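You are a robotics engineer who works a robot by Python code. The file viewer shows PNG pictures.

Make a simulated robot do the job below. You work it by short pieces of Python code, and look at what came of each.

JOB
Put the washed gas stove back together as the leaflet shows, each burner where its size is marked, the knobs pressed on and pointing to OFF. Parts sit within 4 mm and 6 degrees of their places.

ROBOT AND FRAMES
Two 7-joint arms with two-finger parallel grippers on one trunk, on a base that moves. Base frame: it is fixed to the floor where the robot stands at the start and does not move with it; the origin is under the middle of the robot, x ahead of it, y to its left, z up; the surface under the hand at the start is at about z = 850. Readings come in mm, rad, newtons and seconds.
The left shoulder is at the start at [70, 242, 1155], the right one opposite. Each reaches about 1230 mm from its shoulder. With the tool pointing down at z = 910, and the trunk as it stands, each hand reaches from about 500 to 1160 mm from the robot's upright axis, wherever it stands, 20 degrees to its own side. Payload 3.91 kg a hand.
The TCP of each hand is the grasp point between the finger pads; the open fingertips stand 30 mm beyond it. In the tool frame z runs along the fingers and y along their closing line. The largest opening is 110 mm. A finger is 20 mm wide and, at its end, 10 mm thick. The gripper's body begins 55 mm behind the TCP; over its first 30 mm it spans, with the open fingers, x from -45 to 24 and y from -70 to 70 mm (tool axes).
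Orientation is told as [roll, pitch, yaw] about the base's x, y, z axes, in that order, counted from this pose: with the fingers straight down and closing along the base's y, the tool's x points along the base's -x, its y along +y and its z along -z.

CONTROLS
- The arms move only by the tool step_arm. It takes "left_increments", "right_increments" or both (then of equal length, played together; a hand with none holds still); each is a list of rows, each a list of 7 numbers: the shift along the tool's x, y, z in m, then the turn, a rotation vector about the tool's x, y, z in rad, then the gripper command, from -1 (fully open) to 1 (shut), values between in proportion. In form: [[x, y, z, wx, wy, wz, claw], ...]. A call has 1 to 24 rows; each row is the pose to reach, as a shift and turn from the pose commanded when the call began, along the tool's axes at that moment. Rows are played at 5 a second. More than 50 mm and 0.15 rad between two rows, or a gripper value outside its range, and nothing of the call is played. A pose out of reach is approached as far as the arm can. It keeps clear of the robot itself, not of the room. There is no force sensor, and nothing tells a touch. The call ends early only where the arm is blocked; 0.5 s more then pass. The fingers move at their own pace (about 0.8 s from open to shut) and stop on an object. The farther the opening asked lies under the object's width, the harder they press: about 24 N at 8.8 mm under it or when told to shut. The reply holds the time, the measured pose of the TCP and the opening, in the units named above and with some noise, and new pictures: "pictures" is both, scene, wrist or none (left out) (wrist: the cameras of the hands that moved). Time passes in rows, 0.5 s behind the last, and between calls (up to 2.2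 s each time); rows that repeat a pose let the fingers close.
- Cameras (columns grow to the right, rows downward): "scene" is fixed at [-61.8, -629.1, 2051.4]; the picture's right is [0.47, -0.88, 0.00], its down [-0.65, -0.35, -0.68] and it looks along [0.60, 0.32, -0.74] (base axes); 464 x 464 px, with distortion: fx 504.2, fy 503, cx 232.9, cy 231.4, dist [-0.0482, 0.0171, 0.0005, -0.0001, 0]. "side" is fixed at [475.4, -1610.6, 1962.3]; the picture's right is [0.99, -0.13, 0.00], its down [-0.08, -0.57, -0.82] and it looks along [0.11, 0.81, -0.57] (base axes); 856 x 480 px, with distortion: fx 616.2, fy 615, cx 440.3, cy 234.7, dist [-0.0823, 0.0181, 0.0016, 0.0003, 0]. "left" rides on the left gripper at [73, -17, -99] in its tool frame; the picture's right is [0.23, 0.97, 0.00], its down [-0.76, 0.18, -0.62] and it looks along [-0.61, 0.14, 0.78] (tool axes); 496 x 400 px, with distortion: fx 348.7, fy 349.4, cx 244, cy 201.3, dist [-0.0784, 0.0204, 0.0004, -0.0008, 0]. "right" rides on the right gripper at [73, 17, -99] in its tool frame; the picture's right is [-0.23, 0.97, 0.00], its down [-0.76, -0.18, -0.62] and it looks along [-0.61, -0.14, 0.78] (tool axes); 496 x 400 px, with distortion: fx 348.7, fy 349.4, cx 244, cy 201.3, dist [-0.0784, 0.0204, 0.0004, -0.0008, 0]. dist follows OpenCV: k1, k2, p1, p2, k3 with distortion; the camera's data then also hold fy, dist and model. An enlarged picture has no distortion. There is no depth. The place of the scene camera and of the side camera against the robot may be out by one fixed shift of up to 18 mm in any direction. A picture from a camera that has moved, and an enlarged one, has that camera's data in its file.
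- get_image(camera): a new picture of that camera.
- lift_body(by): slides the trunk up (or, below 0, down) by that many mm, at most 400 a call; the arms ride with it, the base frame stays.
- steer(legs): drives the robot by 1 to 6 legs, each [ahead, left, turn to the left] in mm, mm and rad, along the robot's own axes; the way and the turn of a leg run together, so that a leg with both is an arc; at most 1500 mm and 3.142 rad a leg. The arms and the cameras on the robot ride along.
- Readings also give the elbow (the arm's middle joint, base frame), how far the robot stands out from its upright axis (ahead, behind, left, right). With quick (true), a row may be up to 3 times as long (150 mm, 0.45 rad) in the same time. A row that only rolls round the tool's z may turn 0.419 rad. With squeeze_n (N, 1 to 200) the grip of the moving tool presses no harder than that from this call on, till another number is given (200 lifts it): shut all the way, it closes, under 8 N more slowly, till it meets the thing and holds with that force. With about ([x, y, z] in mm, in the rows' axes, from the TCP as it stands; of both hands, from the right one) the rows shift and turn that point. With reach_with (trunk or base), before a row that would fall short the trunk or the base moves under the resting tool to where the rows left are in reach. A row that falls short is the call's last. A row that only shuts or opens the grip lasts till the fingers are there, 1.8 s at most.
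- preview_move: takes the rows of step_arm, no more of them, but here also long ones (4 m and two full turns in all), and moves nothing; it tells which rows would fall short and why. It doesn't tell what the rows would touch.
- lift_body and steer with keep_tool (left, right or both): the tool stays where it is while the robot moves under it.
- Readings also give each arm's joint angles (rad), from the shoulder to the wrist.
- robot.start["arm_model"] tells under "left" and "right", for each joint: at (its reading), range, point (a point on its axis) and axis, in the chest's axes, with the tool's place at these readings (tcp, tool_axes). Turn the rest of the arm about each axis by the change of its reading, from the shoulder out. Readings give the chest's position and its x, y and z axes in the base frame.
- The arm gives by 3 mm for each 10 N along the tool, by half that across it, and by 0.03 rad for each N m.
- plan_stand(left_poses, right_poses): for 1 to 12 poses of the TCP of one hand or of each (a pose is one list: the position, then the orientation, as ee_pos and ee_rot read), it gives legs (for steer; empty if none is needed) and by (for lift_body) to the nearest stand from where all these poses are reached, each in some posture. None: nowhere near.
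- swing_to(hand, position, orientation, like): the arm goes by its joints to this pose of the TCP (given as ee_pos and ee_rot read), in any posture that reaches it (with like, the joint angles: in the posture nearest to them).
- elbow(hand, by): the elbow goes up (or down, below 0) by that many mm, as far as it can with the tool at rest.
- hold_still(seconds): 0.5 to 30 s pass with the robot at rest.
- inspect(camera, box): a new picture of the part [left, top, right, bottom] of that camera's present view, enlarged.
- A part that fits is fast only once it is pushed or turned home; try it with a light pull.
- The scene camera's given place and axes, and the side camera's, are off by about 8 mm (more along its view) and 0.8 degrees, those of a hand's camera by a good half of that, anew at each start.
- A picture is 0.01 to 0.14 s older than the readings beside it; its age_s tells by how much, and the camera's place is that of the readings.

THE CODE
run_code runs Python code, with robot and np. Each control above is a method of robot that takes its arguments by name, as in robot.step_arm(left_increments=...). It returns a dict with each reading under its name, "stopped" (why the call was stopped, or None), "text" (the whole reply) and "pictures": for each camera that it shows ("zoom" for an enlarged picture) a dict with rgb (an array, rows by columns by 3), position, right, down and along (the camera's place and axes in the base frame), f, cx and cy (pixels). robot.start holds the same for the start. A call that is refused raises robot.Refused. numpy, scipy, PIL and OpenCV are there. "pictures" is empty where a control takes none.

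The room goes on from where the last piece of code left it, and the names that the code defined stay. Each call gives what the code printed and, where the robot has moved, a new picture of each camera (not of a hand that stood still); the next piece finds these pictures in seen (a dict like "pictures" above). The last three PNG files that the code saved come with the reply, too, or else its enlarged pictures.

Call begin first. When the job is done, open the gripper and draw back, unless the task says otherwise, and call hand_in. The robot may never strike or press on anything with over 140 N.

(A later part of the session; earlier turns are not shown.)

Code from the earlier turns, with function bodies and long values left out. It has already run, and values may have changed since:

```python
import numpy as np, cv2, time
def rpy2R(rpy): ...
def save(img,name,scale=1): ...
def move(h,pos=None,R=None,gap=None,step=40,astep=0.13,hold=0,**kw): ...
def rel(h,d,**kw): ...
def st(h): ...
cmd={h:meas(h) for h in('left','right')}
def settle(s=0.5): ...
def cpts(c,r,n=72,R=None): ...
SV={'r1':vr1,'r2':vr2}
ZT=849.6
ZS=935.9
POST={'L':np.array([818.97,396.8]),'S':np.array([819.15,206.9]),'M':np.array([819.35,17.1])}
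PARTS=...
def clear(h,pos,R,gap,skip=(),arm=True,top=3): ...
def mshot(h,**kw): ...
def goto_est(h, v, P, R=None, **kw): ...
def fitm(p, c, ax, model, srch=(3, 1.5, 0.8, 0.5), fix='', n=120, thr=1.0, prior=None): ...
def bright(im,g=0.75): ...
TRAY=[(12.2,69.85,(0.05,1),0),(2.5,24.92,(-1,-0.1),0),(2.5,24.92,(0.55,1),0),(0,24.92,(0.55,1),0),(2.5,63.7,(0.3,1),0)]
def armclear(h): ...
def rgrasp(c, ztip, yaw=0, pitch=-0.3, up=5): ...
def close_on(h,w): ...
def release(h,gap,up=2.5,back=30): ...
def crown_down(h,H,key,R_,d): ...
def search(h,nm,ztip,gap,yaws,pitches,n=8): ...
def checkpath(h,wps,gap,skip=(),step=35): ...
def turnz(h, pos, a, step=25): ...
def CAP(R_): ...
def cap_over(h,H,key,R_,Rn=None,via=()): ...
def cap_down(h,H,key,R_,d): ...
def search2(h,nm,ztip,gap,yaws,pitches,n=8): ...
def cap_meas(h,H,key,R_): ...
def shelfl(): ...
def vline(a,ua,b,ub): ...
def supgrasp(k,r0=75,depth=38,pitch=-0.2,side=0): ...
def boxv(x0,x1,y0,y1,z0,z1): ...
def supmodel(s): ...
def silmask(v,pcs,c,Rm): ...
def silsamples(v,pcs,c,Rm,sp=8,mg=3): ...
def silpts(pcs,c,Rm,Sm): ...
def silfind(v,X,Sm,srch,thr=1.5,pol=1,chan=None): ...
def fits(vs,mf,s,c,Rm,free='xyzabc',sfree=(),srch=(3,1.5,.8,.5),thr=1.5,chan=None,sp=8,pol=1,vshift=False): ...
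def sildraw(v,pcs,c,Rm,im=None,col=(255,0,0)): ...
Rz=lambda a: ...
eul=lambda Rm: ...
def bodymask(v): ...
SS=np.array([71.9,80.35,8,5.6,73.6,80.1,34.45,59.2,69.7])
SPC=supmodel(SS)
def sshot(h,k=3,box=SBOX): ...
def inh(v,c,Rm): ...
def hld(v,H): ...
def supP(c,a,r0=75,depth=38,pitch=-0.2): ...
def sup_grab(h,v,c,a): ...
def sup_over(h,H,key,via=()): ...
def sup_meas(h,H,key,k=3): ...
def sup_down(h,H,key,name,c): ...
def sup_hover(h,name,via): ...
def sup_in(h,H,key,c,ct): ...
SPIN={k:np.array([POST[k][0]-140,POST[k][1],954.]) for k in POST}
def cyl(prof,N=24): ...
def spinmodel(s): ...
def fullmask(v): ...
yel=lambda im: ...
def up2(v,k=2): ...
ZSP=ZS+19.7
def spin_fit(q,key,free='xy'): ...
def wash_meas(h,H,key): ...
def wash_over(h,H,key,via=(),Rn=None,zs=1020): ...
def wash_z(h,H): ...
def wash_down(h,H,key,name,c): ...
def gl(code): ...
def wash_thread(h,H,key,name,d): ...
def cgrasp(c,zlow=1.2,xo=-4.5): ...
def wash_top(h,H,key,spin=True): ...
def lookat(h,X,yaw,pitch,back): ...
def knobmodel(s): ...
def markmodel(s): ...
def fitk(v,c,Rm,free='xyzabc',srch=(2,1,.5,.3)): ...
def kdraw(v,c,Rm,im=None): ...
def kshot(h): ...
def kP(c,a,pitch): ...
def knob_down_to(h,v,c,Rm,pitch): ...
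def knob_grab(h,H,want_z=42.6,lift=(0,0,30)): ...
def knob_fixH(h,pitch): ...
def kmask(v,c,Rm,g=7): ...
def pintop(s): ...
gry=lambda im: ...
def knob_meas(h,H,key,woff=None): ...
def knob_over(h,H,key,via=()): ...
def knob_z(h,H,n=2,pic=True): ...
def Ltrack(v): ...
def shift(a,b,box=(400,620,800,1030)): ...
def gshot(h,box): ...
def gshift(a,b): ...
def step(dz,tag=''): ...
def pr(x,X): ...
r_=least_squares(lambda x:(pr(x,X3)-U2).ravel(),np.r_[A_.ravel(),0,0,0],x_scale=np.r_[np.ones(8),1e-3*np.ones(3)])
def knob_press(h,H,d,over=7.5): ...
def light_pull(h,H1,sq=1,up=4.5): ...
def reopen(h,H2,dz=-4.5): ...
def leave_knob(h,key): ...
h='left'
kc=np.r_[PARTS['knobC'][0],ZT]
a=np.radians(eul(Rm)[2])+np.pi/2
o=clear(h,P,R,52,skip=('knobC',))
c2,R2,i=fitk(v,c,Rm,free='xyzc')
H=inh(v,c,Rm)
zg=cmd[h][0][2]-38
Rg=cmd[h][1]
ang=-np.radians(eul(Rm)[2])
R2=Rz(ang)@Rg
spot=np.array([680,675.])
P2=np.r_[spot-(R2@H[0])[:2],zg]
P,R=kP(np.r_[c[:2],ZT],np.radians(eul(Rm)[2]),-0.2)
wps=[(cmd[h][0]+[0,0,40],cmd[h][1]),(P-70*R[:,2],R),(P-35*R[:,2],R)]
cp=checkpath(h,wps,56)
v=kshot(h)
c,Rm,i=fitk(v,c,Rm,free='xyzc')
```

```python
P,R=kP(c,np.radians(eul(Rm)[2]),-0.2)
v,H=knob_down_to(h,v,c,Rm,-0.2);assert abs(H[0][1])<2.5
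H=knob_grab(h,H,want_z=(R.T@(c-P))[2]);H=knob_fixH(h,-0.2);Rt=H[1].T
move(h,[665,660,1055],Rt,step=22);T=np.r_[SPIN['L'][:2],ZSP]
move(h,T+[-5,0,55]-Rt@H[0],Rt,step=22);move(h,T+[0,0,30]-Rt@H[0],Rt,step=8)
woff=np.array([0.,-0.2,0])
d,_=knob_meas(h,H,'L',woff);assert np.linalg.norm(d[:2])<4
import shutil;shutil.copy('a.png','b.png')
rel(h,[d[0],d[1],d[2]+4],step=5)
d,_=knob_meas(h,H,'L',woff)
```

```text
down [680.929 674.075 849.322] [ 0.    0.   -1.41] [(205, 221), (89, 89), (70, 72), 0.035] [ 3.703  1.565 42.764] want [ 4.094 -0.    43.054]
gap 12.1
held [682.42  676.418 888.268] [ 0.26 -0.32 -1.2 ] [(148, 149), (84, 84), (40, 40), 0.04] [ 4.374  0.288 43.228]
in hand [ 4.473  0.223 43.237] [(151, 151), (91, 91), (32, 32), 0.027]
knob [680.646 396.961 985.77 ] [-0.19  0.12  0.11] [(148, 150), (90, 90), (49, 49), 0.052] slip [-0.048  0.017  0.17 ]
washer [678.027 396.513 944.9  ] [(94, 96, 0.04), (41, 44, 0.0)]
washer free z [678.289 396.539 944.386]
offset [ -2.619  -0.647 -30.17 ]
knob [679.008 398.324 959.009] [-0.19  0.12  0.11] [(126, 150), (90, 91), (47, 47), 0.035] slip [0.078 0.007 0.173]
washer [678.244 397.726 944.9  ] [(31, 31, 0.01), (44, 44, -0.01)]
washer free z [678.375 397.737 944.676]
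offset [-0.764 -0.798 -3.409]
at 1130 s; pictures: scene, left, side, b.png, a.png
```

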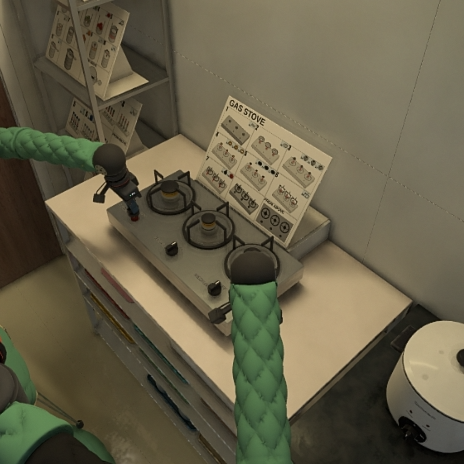

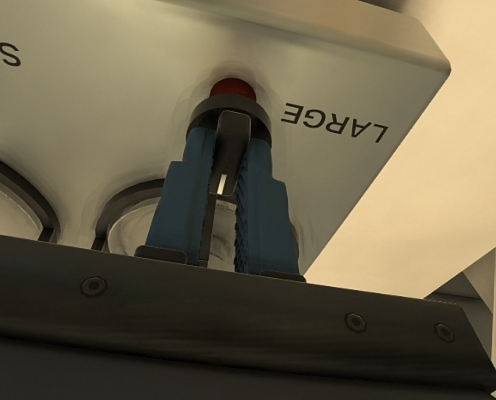

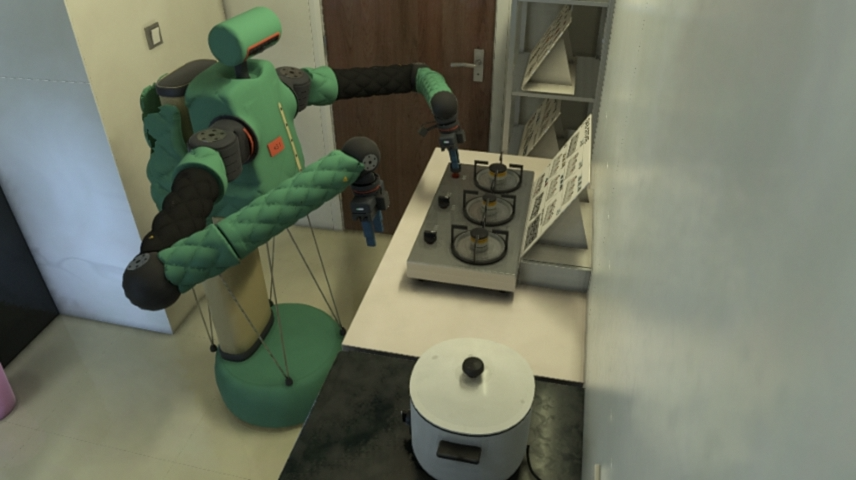

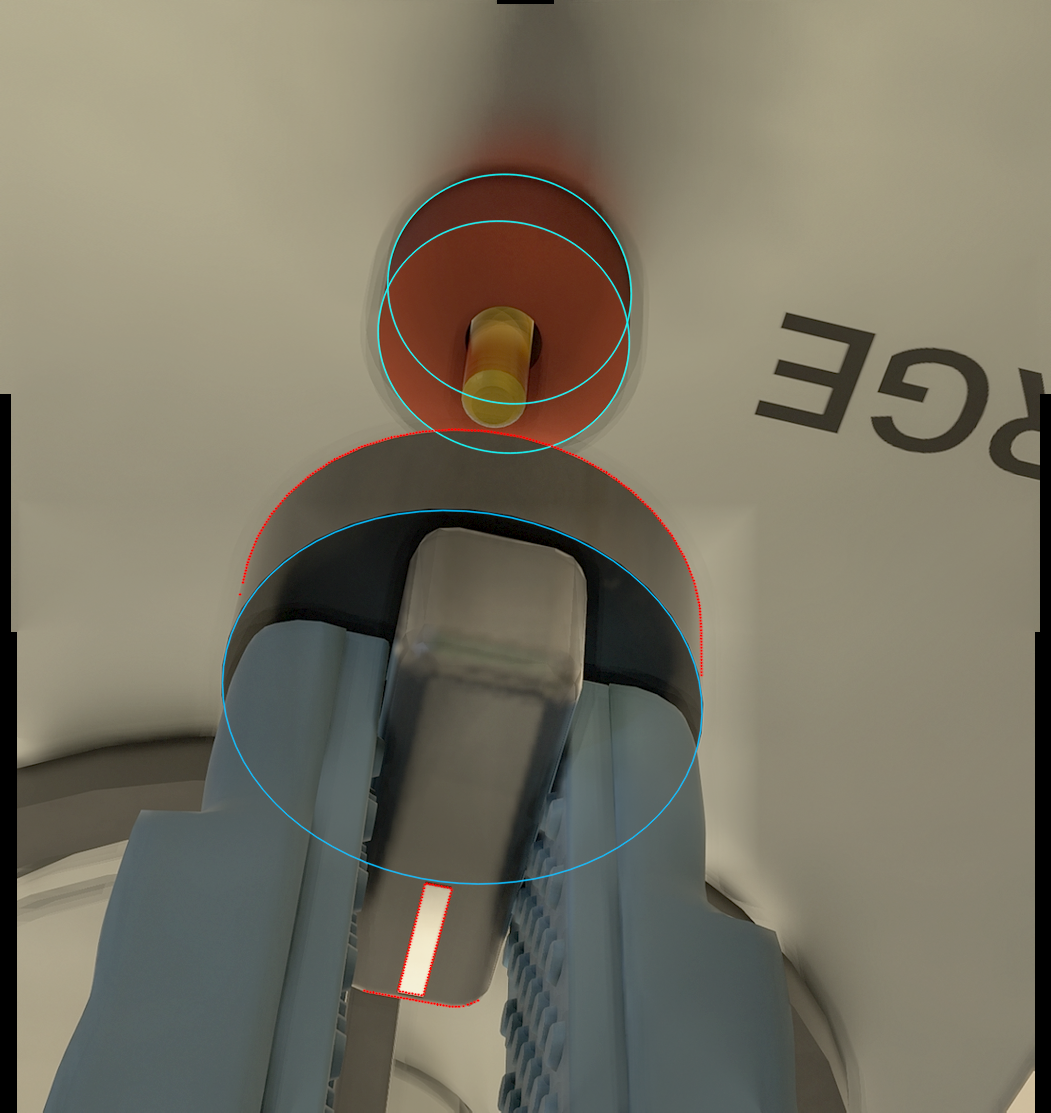

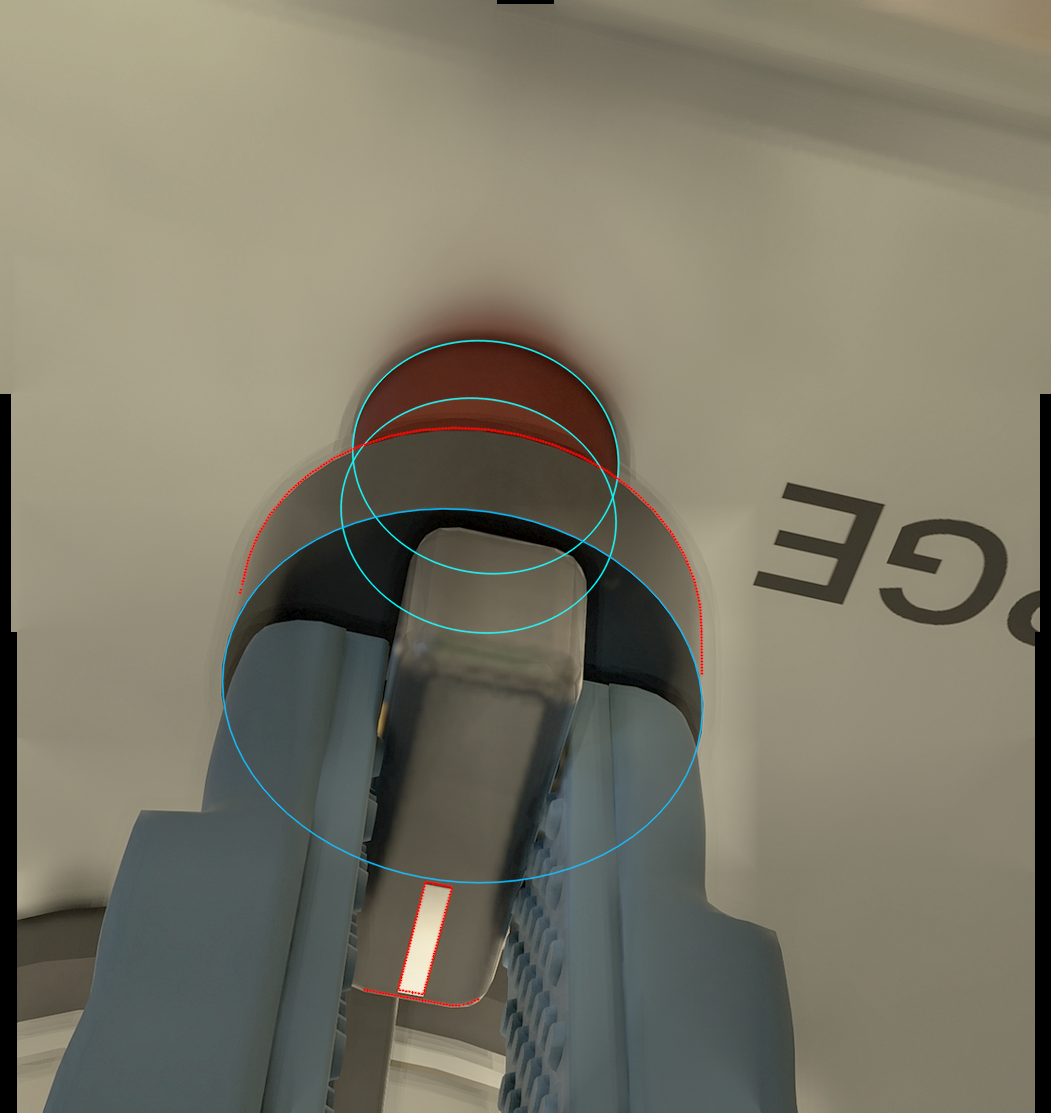

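```python
d=d+[0.45,0,0]
H1=knob_press(h,H,d)
shutil.copy('a.png','b.png')
print('offset in hand',H1[0][1]);assert abs(H1[0][1])<1.3
sl,H2=light_pull(h,H1,sq=2)
```

```text
cmd z 959.4  knob z 959.13  lag [ 2.34  2.64 -0.3 ]  tilt [-0.17  0.11  0.08]
cmd z 952.0  knob z 952.64  lag [1.76 0.39 0.61]  tilt [-0.17 -0.    0.08]
cmd z 947.5  knob z 946.55  lag [ 2.31  0.99 -0.95]  tilt [ 0.   -0.17  0.17]
cmd z 946.0  knob z 946.46  lag [2.39 0.87 0.46]  tilt [-0.17 -0.29  0.2 ]
cmd z 944.5  knob z 945.36  lag [3.05 0.02 0.86]  tilt [-0.06 -0.29  0.16]
cmd z 943.0  knob z 944.34  lag [3.11 0.85 1.34]  tilt [-0.06 -0.06  0.22]
cmd z 937.3  knob z 944.18  lag [3.23 0.84 6.88]  tilt [-0.11 -0.52  0.26]
cmd z 942.8  knob z 944.17  lag [3.32 0.82 1.37]  tilt [-0.06 -0.46  0.28]
released [679.464 396.438 944.05 ] [0.   0.   0.41] [(194, 209), (88, 88), (75, 75), 0.075] [ 2.723  0.941 46.523]
offset in hand 0.9413842225469055
gap 12.6
pinched [678.652 397.047 943.522] [(141, 148), (88, 88), (70, 73), 0.084] [ 3.075  0.375 46.808]
after pull [679.192 396.788 943.277] [(148, 158), (88, 88), (67, 76), 0.082] slip in hand [1.204 0.009 3.67 ] gap 13.0
at 1149 s; pictures: scene, left, side, b.png, a.png
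```

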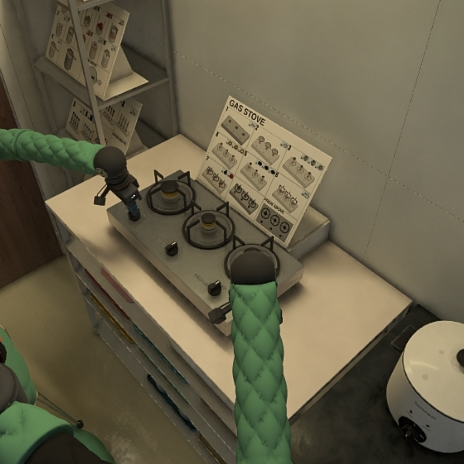

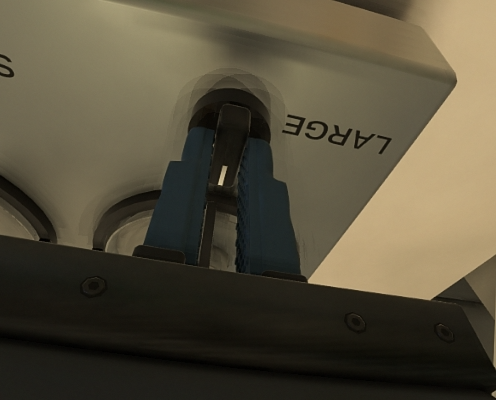

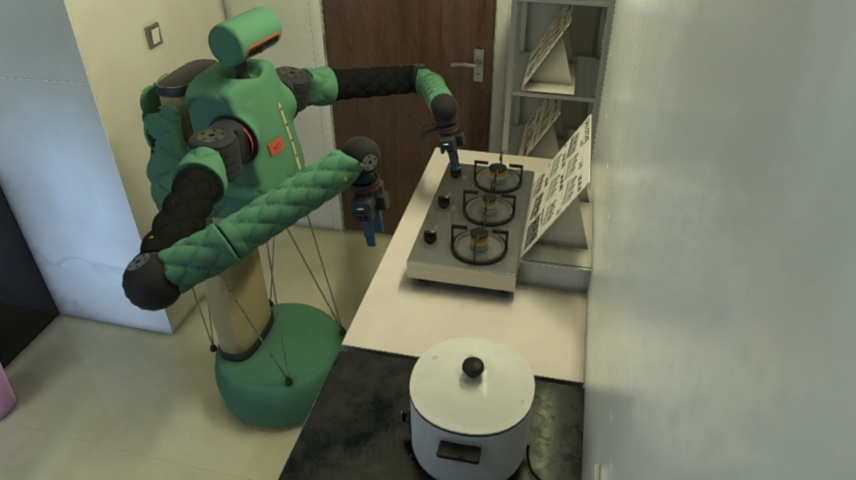

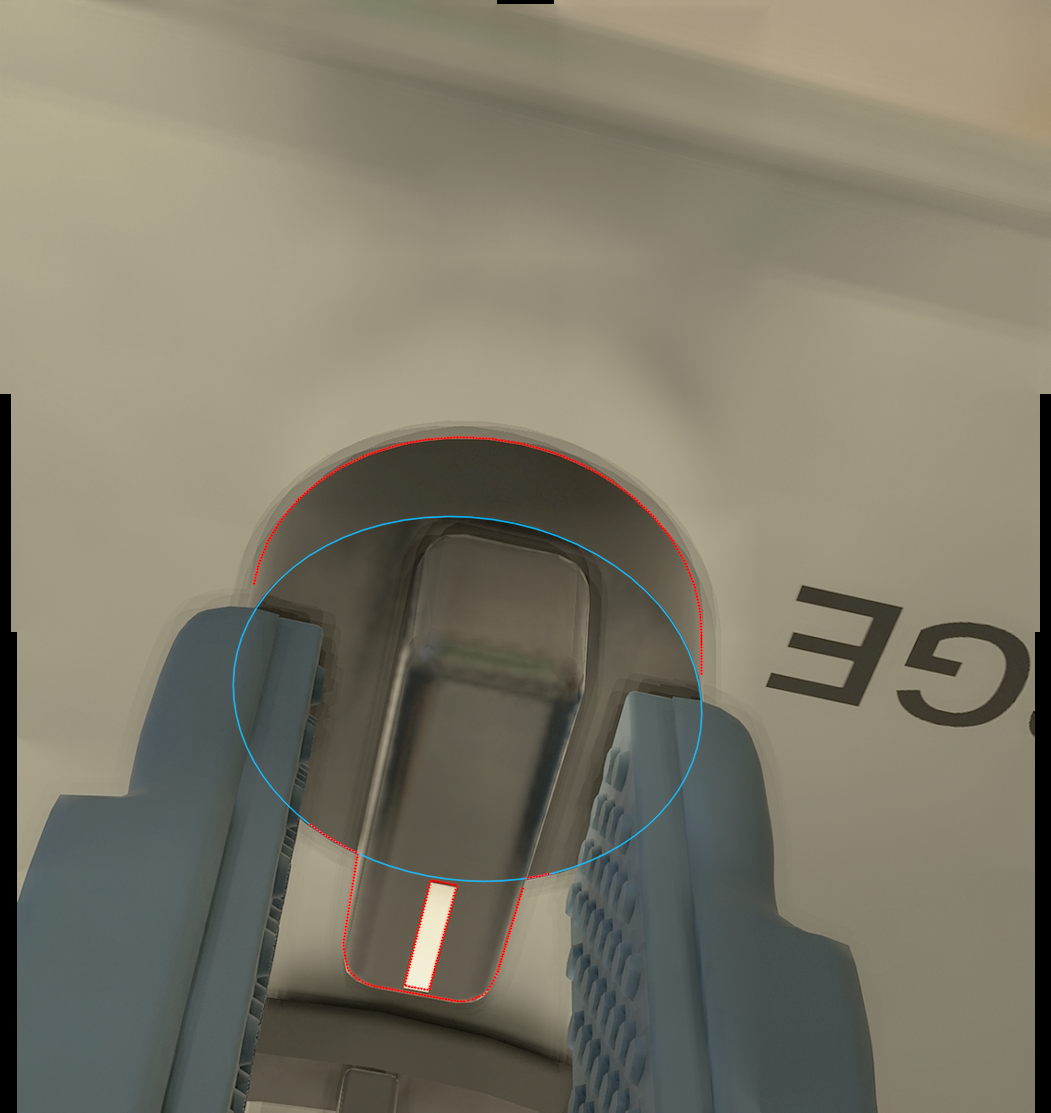

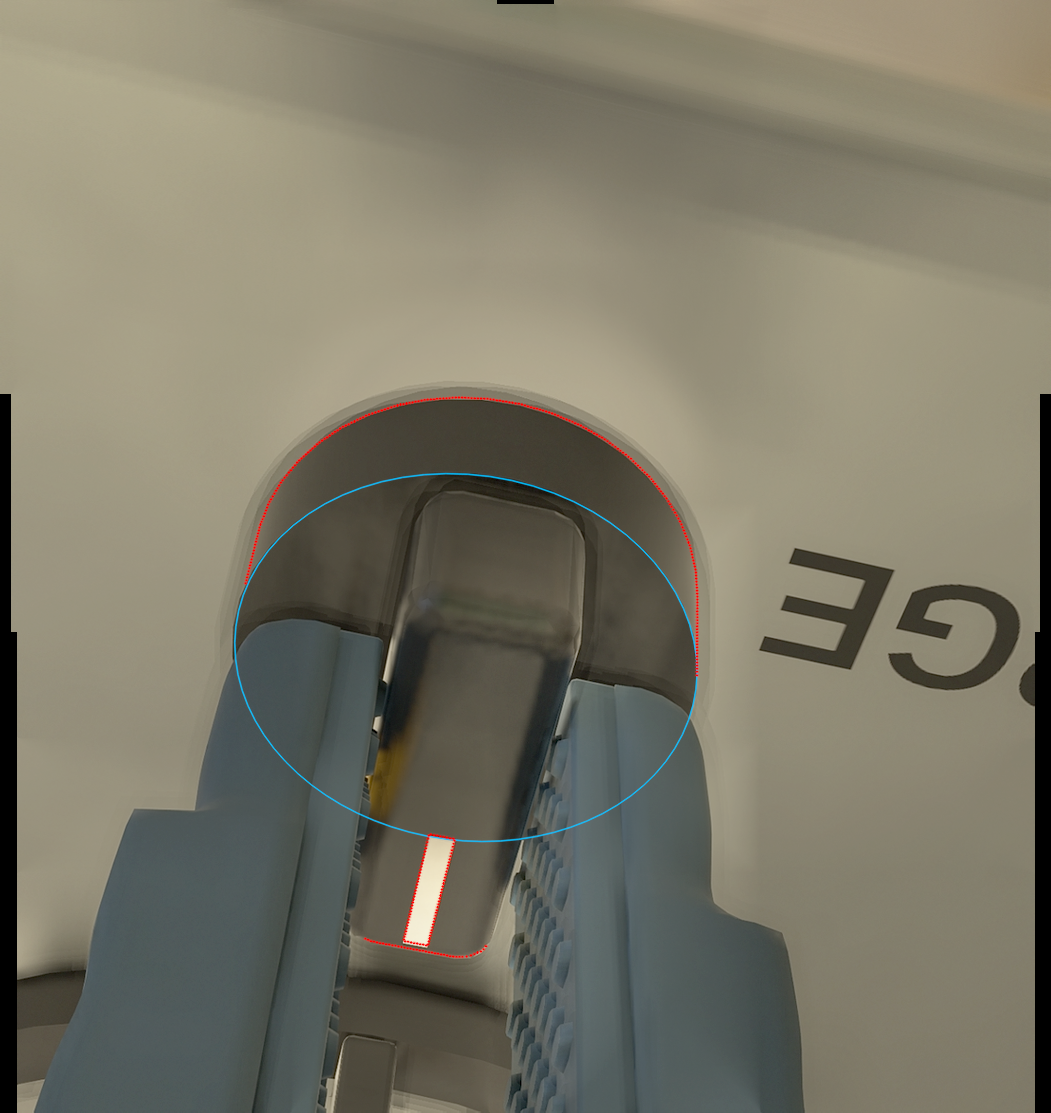

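```python
leave_knob(h,'L');PARTS['knobC']=(tuple(SPIN['L'][:2]),19,ZS+36)
move('right',[560,-300,1150],step=25)
Rv=rpy2R([0,0.0,0]);tiles=[]
for key,Rc in (('L',29),('S',21),('M',25)):
    p_=np.array([725,POST[key][1]+8,1125.]);wps=[(p_,Rv)] if key!='L' else [([660,400,1080],Rv),(p_,Rv)]
    cp=checkpath(h,wps,105,skip=('knobC','redC','spinL'));assert cp[0][0]>15,cp
    for a_,b_ in wps: move(h,a_,b_,gap=105,step=25)
    v=bodymask(mshot(h,box=(90,0,400,270),k=4));SV['fin'+key]=v
    cs,Rs,_,i=fits(v,supmodel,SS,np.r_[POST[key],ZS],np.eye(3),srch=(2.5,1.2,.6))
    q=dict(v);q['mask']=v['mask']&(cv2.dilate(silmask(v,SPC,cs,Rs),np.ones((9,9),np.uint8))==0)
    cc,A,ic,cu=fitm(q,np.r_[POST[key],988.5],[0,0,1],CAP(Rc),srch=(2.5,1.2,.6),fix='ab')
    ct,_,it,cu2=fitm(q,np.r_[POST[key],ZS],[0,0,1],[TRAY[4]],srch=(2,1,.5),fix='zab')
    print(key,'post',POST[key],'support',cs.round(1),eul(Rs),i,'cap',cc.round(1),ic,'tray',ct.round(1),it)
    tiles.append(cv2.resize(bright(v['rgb'][::-1,::-1].copy()),None,fx=.55,fy=.55,interpolation=cv2.INTER_AREA))
save(np.hstack(tiles),'a.png')
```

```text
resting [679.428 396.398 943.729] [ 0.12 -0.49  0.22] [(243, 259), (82, 82), (63, 67), 0.037]
L post [818.97 396.8 ] support [821.2 397.1 934.1] [-0.   -0.07  0.09] [(477, 611), 0.099] cap [819.4 395.9 987.8] [(52, 54, -0.04), (31, 32, 0.05)] tray [820.1 397.7 935.9] [(32, 40, 0.02)]
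S post [819.15 206.9 ] support [819.8 206.9 934.3] [ 0.03 -0.05  0.04] [(464, 614), 0.1] cap [820.4 206.8 987.5] [(68, 69, -0.02), (29, 30, 0.04)] tray [820.2 207.4 935.9] [(45, 50, 0.02)]
M post [819.35  17.1 ] support [819.9  17.1 934.2] [0.08 0.   0.11] [(457, 623), 0.1] cap [819.7  17.1 987.4] [(66, 69, -0.03), (30, 30, 0.04)] tray [820.3  17.9 935.9] [(38, 50, 0.04)]
at 1162 s; pictures: scene, right, left, side, b.png, a.png
```

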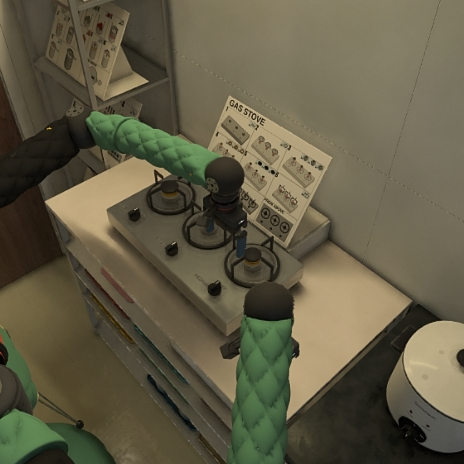

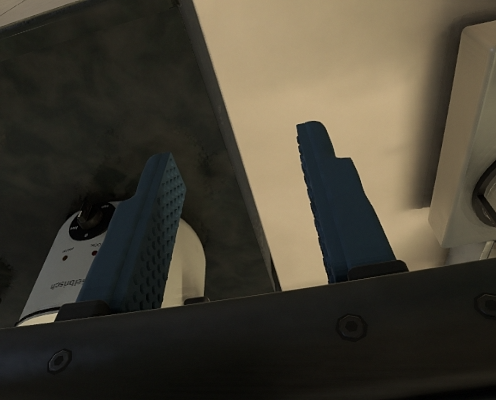

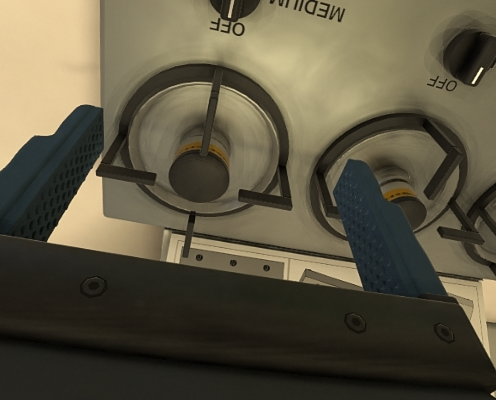

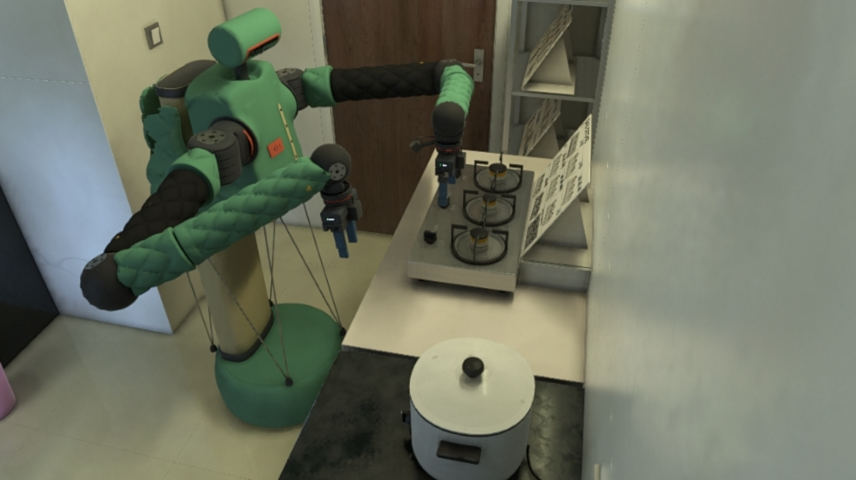

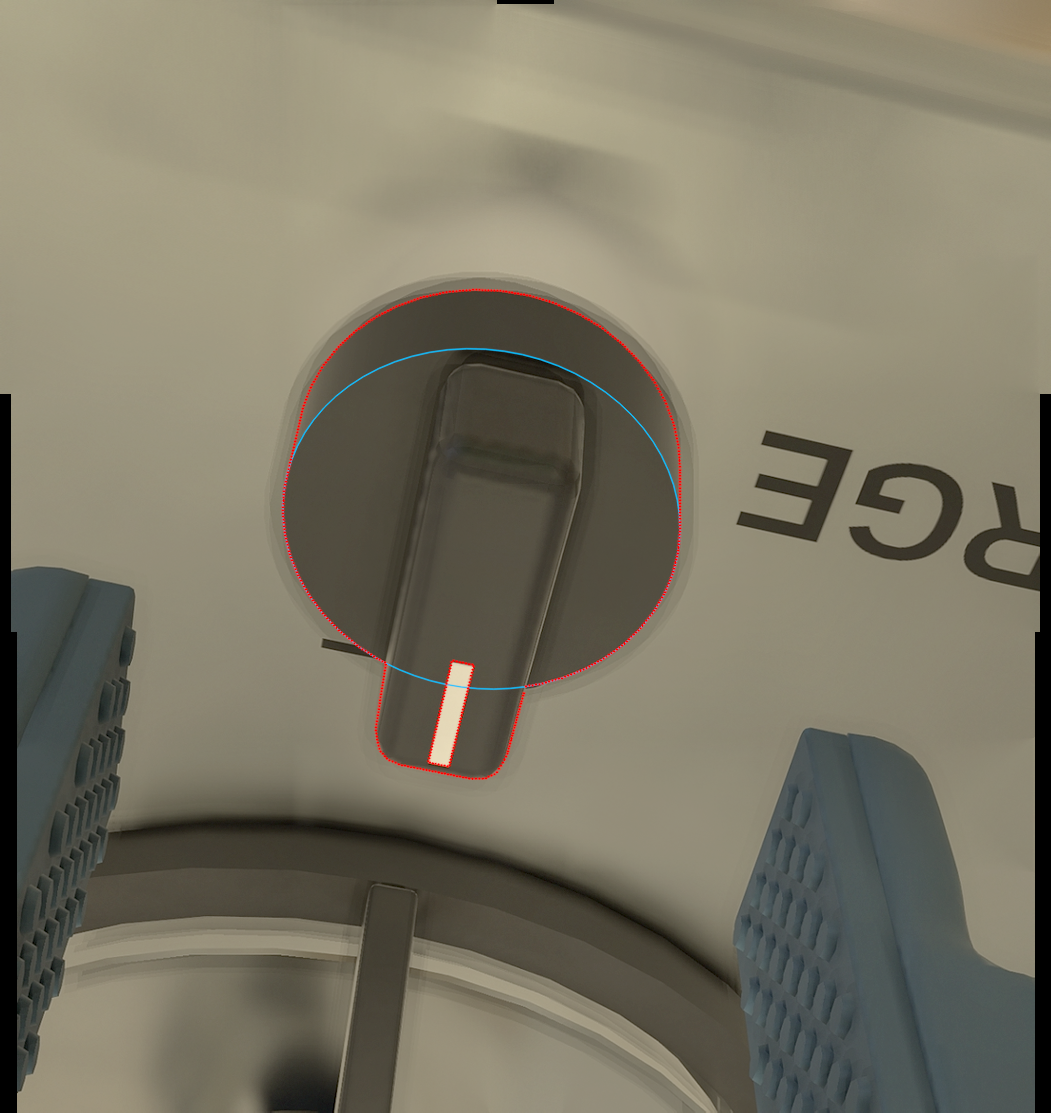

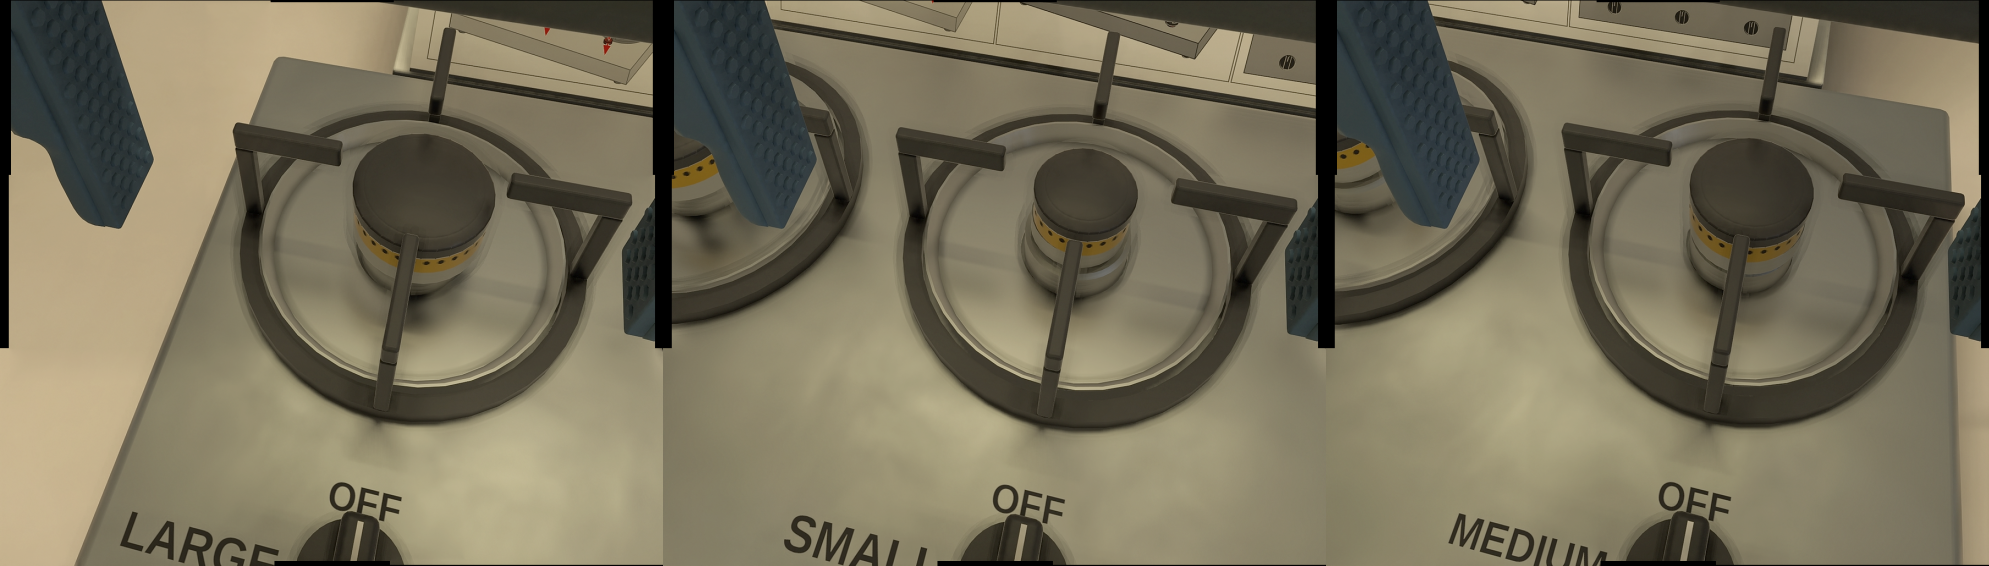

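```python
Rv=rpy2R([0,-0.1,0])
wps=[([690,250,1160],Rv),([560,560,1170],Rv)];cp=checkpath('left',wps,105);print(cp);assert cp[0][0]>20
for a_,b_ in wps: move('left',a_,b_,gap=108,step=28)
move('right',[520,-320,1170],gap=108,step=25);settle(2)
st('left');st('right')
im=bright(SV['leaf8']['rgb'][::-1,::-1].copy());tiles=[];K=3
for key,Rc in (('L',29),('S',21),('M',25)):
    b=np.r_[POST[key],ZS];c_=pr(r_.x,(b+[0,0,30]-[780,200,950])[None])[0].astype(int);x0,y0=c_[0]-70,c_[1]-85
    t=cv2.resize(im[y0:y0+160,x0:x0+140],None,fx=K,fy=K,interpolation=cv2.INTER_CUBIC)
    for zz,rr,col in ((988.5,Rc+.4,(255,0,255)),(982,Rc,(0,255,0)),(970,Rc,(0,255,255))):
        uv=(pr(r_.x,cpts(np.r_[POST[key],zz],rr)-[780,200,950])-[x0,y0]+.5)*K-.5;cv2.polylines(t,[uv.astype(np.int32)],True,col,1,cv2.LINE_AA)
    tiles.append(t)
save(np.hstack(tiles),'a.png')
p=robot.inspect(camera='scene',box=[90,140,320,350])['pictures']['zoom'];save(bright(p['rgb']),'b.png',2)
s0=robot.start['pictures']['scene']['rgb'];s1=robot.get_image(camera='scene')['pictures']['scene']['rgb'];save(np.hstack([s0,s1]),'c.png',2)
```

```text
[(96.6, 'fing', 'supA'), (102.1, 'fing', 'supA'), (109.0, 'fing', 'supB')]
left pos [ 560.33   560.539 1170.   ] rpy [-0.001 -0.099 -0.002] gap 108.0 cmd [ 560.  560. 1170.] [-0.  -0.1 -0. ] q [1.656, 1.314, -1.241, 2.297, -1.361, 1.806, -2.129] t 1170.7
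right pos [ 521.429 -320.026 1170.7  ] rpy [ 0.    -0.099 -0.   ] gap 108.8 cmd [ 520. -320. 1170.] [-0.  -0.1  0. ] q [1.508, 1.587, -1.101, 2.234, 1.761, -1.806, 0.661] t 1170.7
at 1171 s; pictures: scene, right, left, side, a.png, b.png, c.png
```

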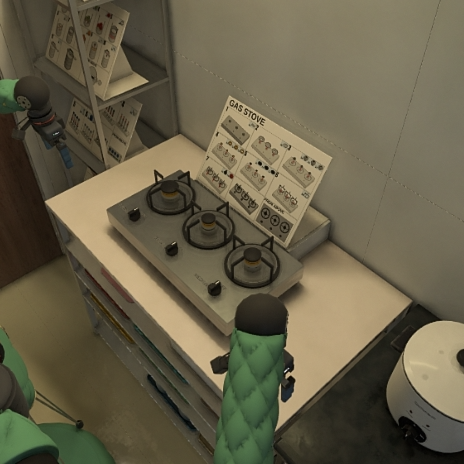

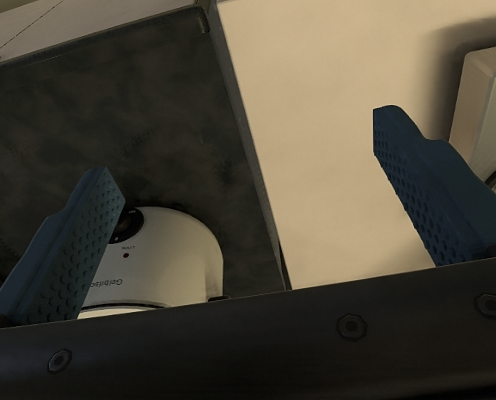

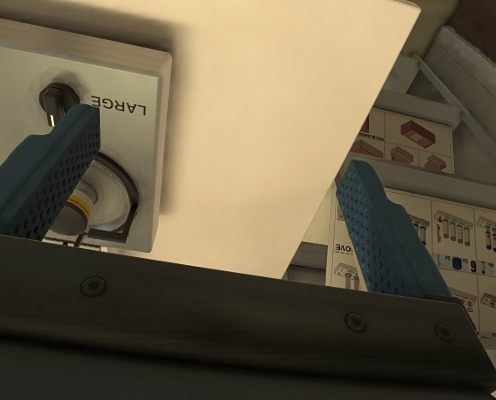

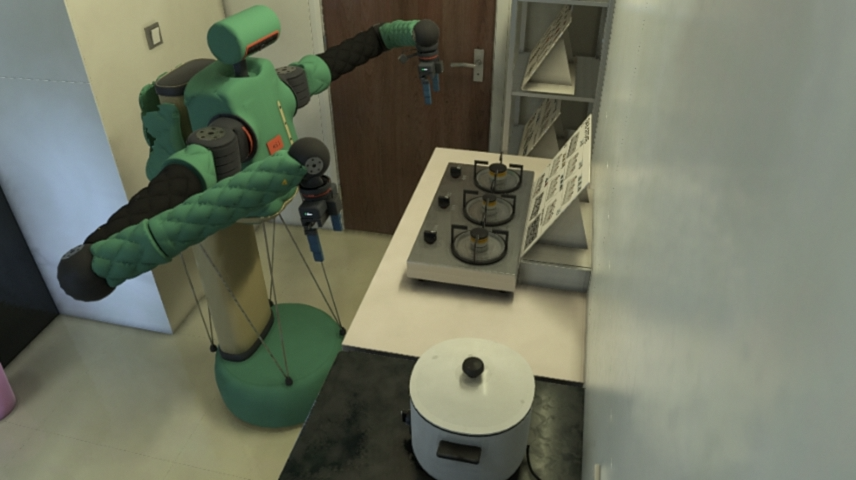

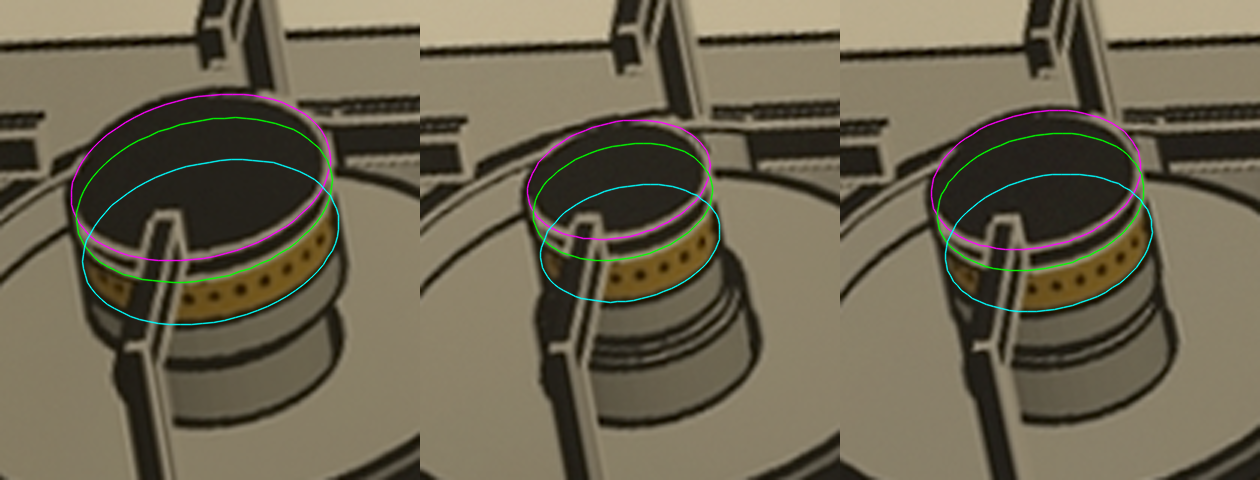

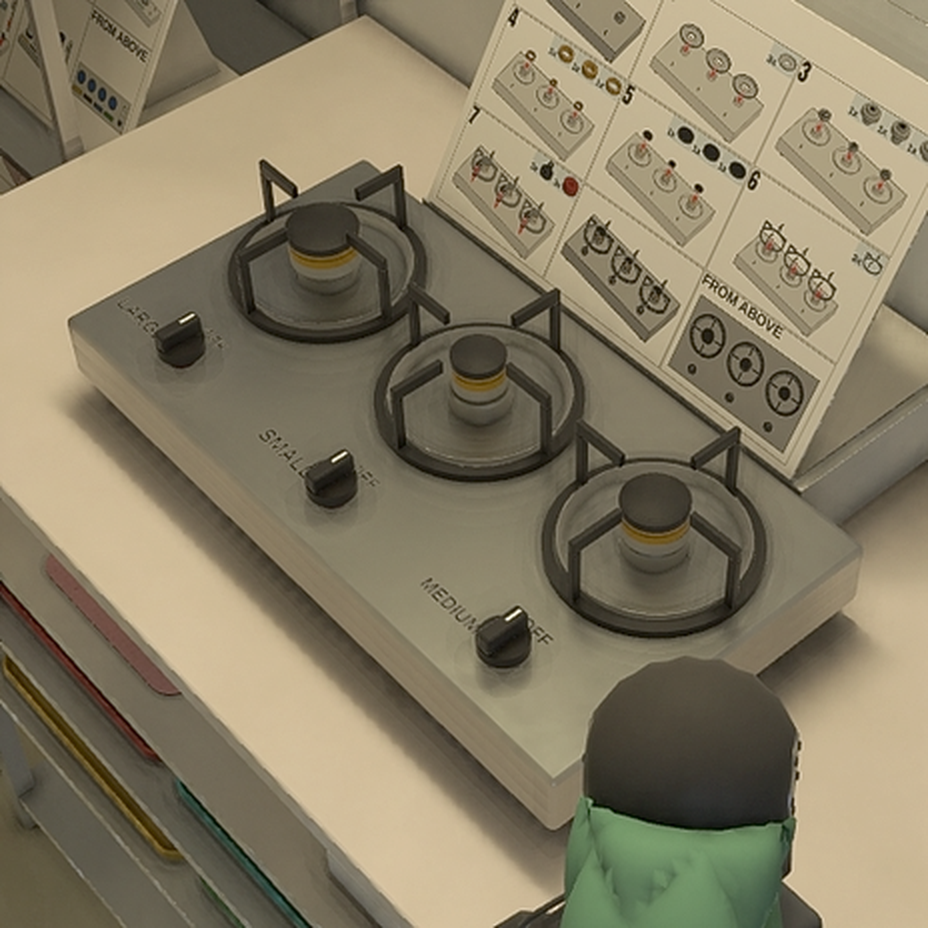

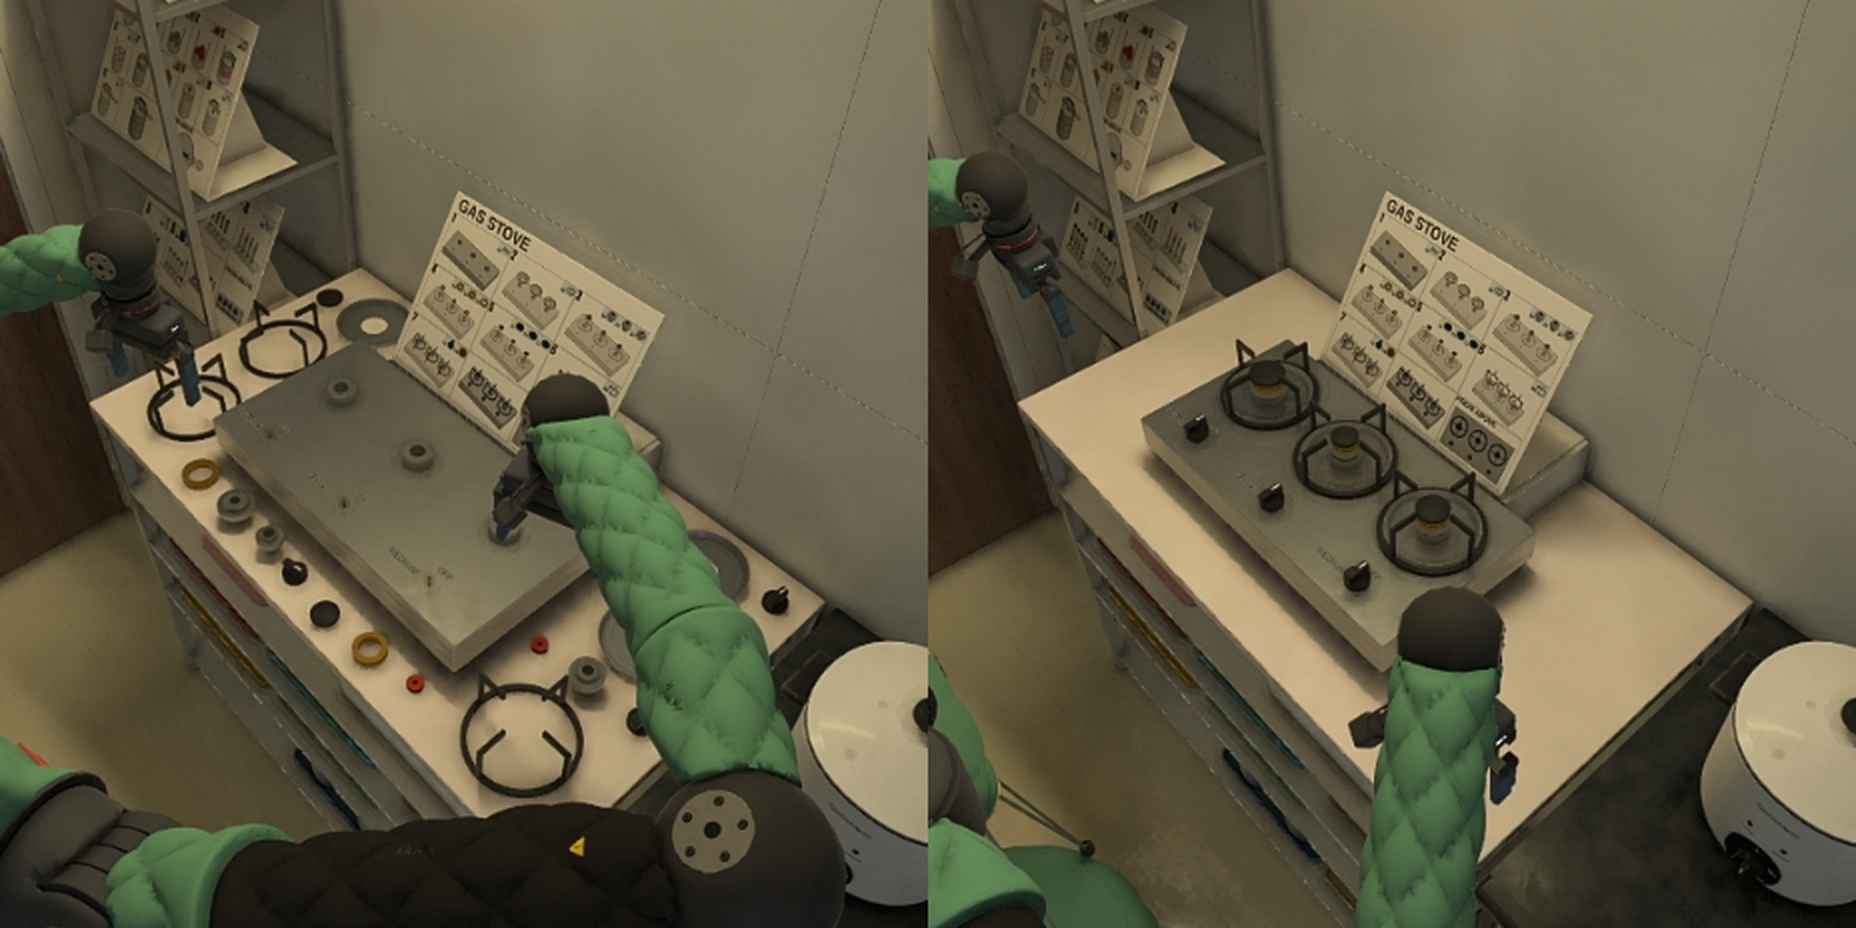

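Request:
hand_in()

```text
Handed in.
```

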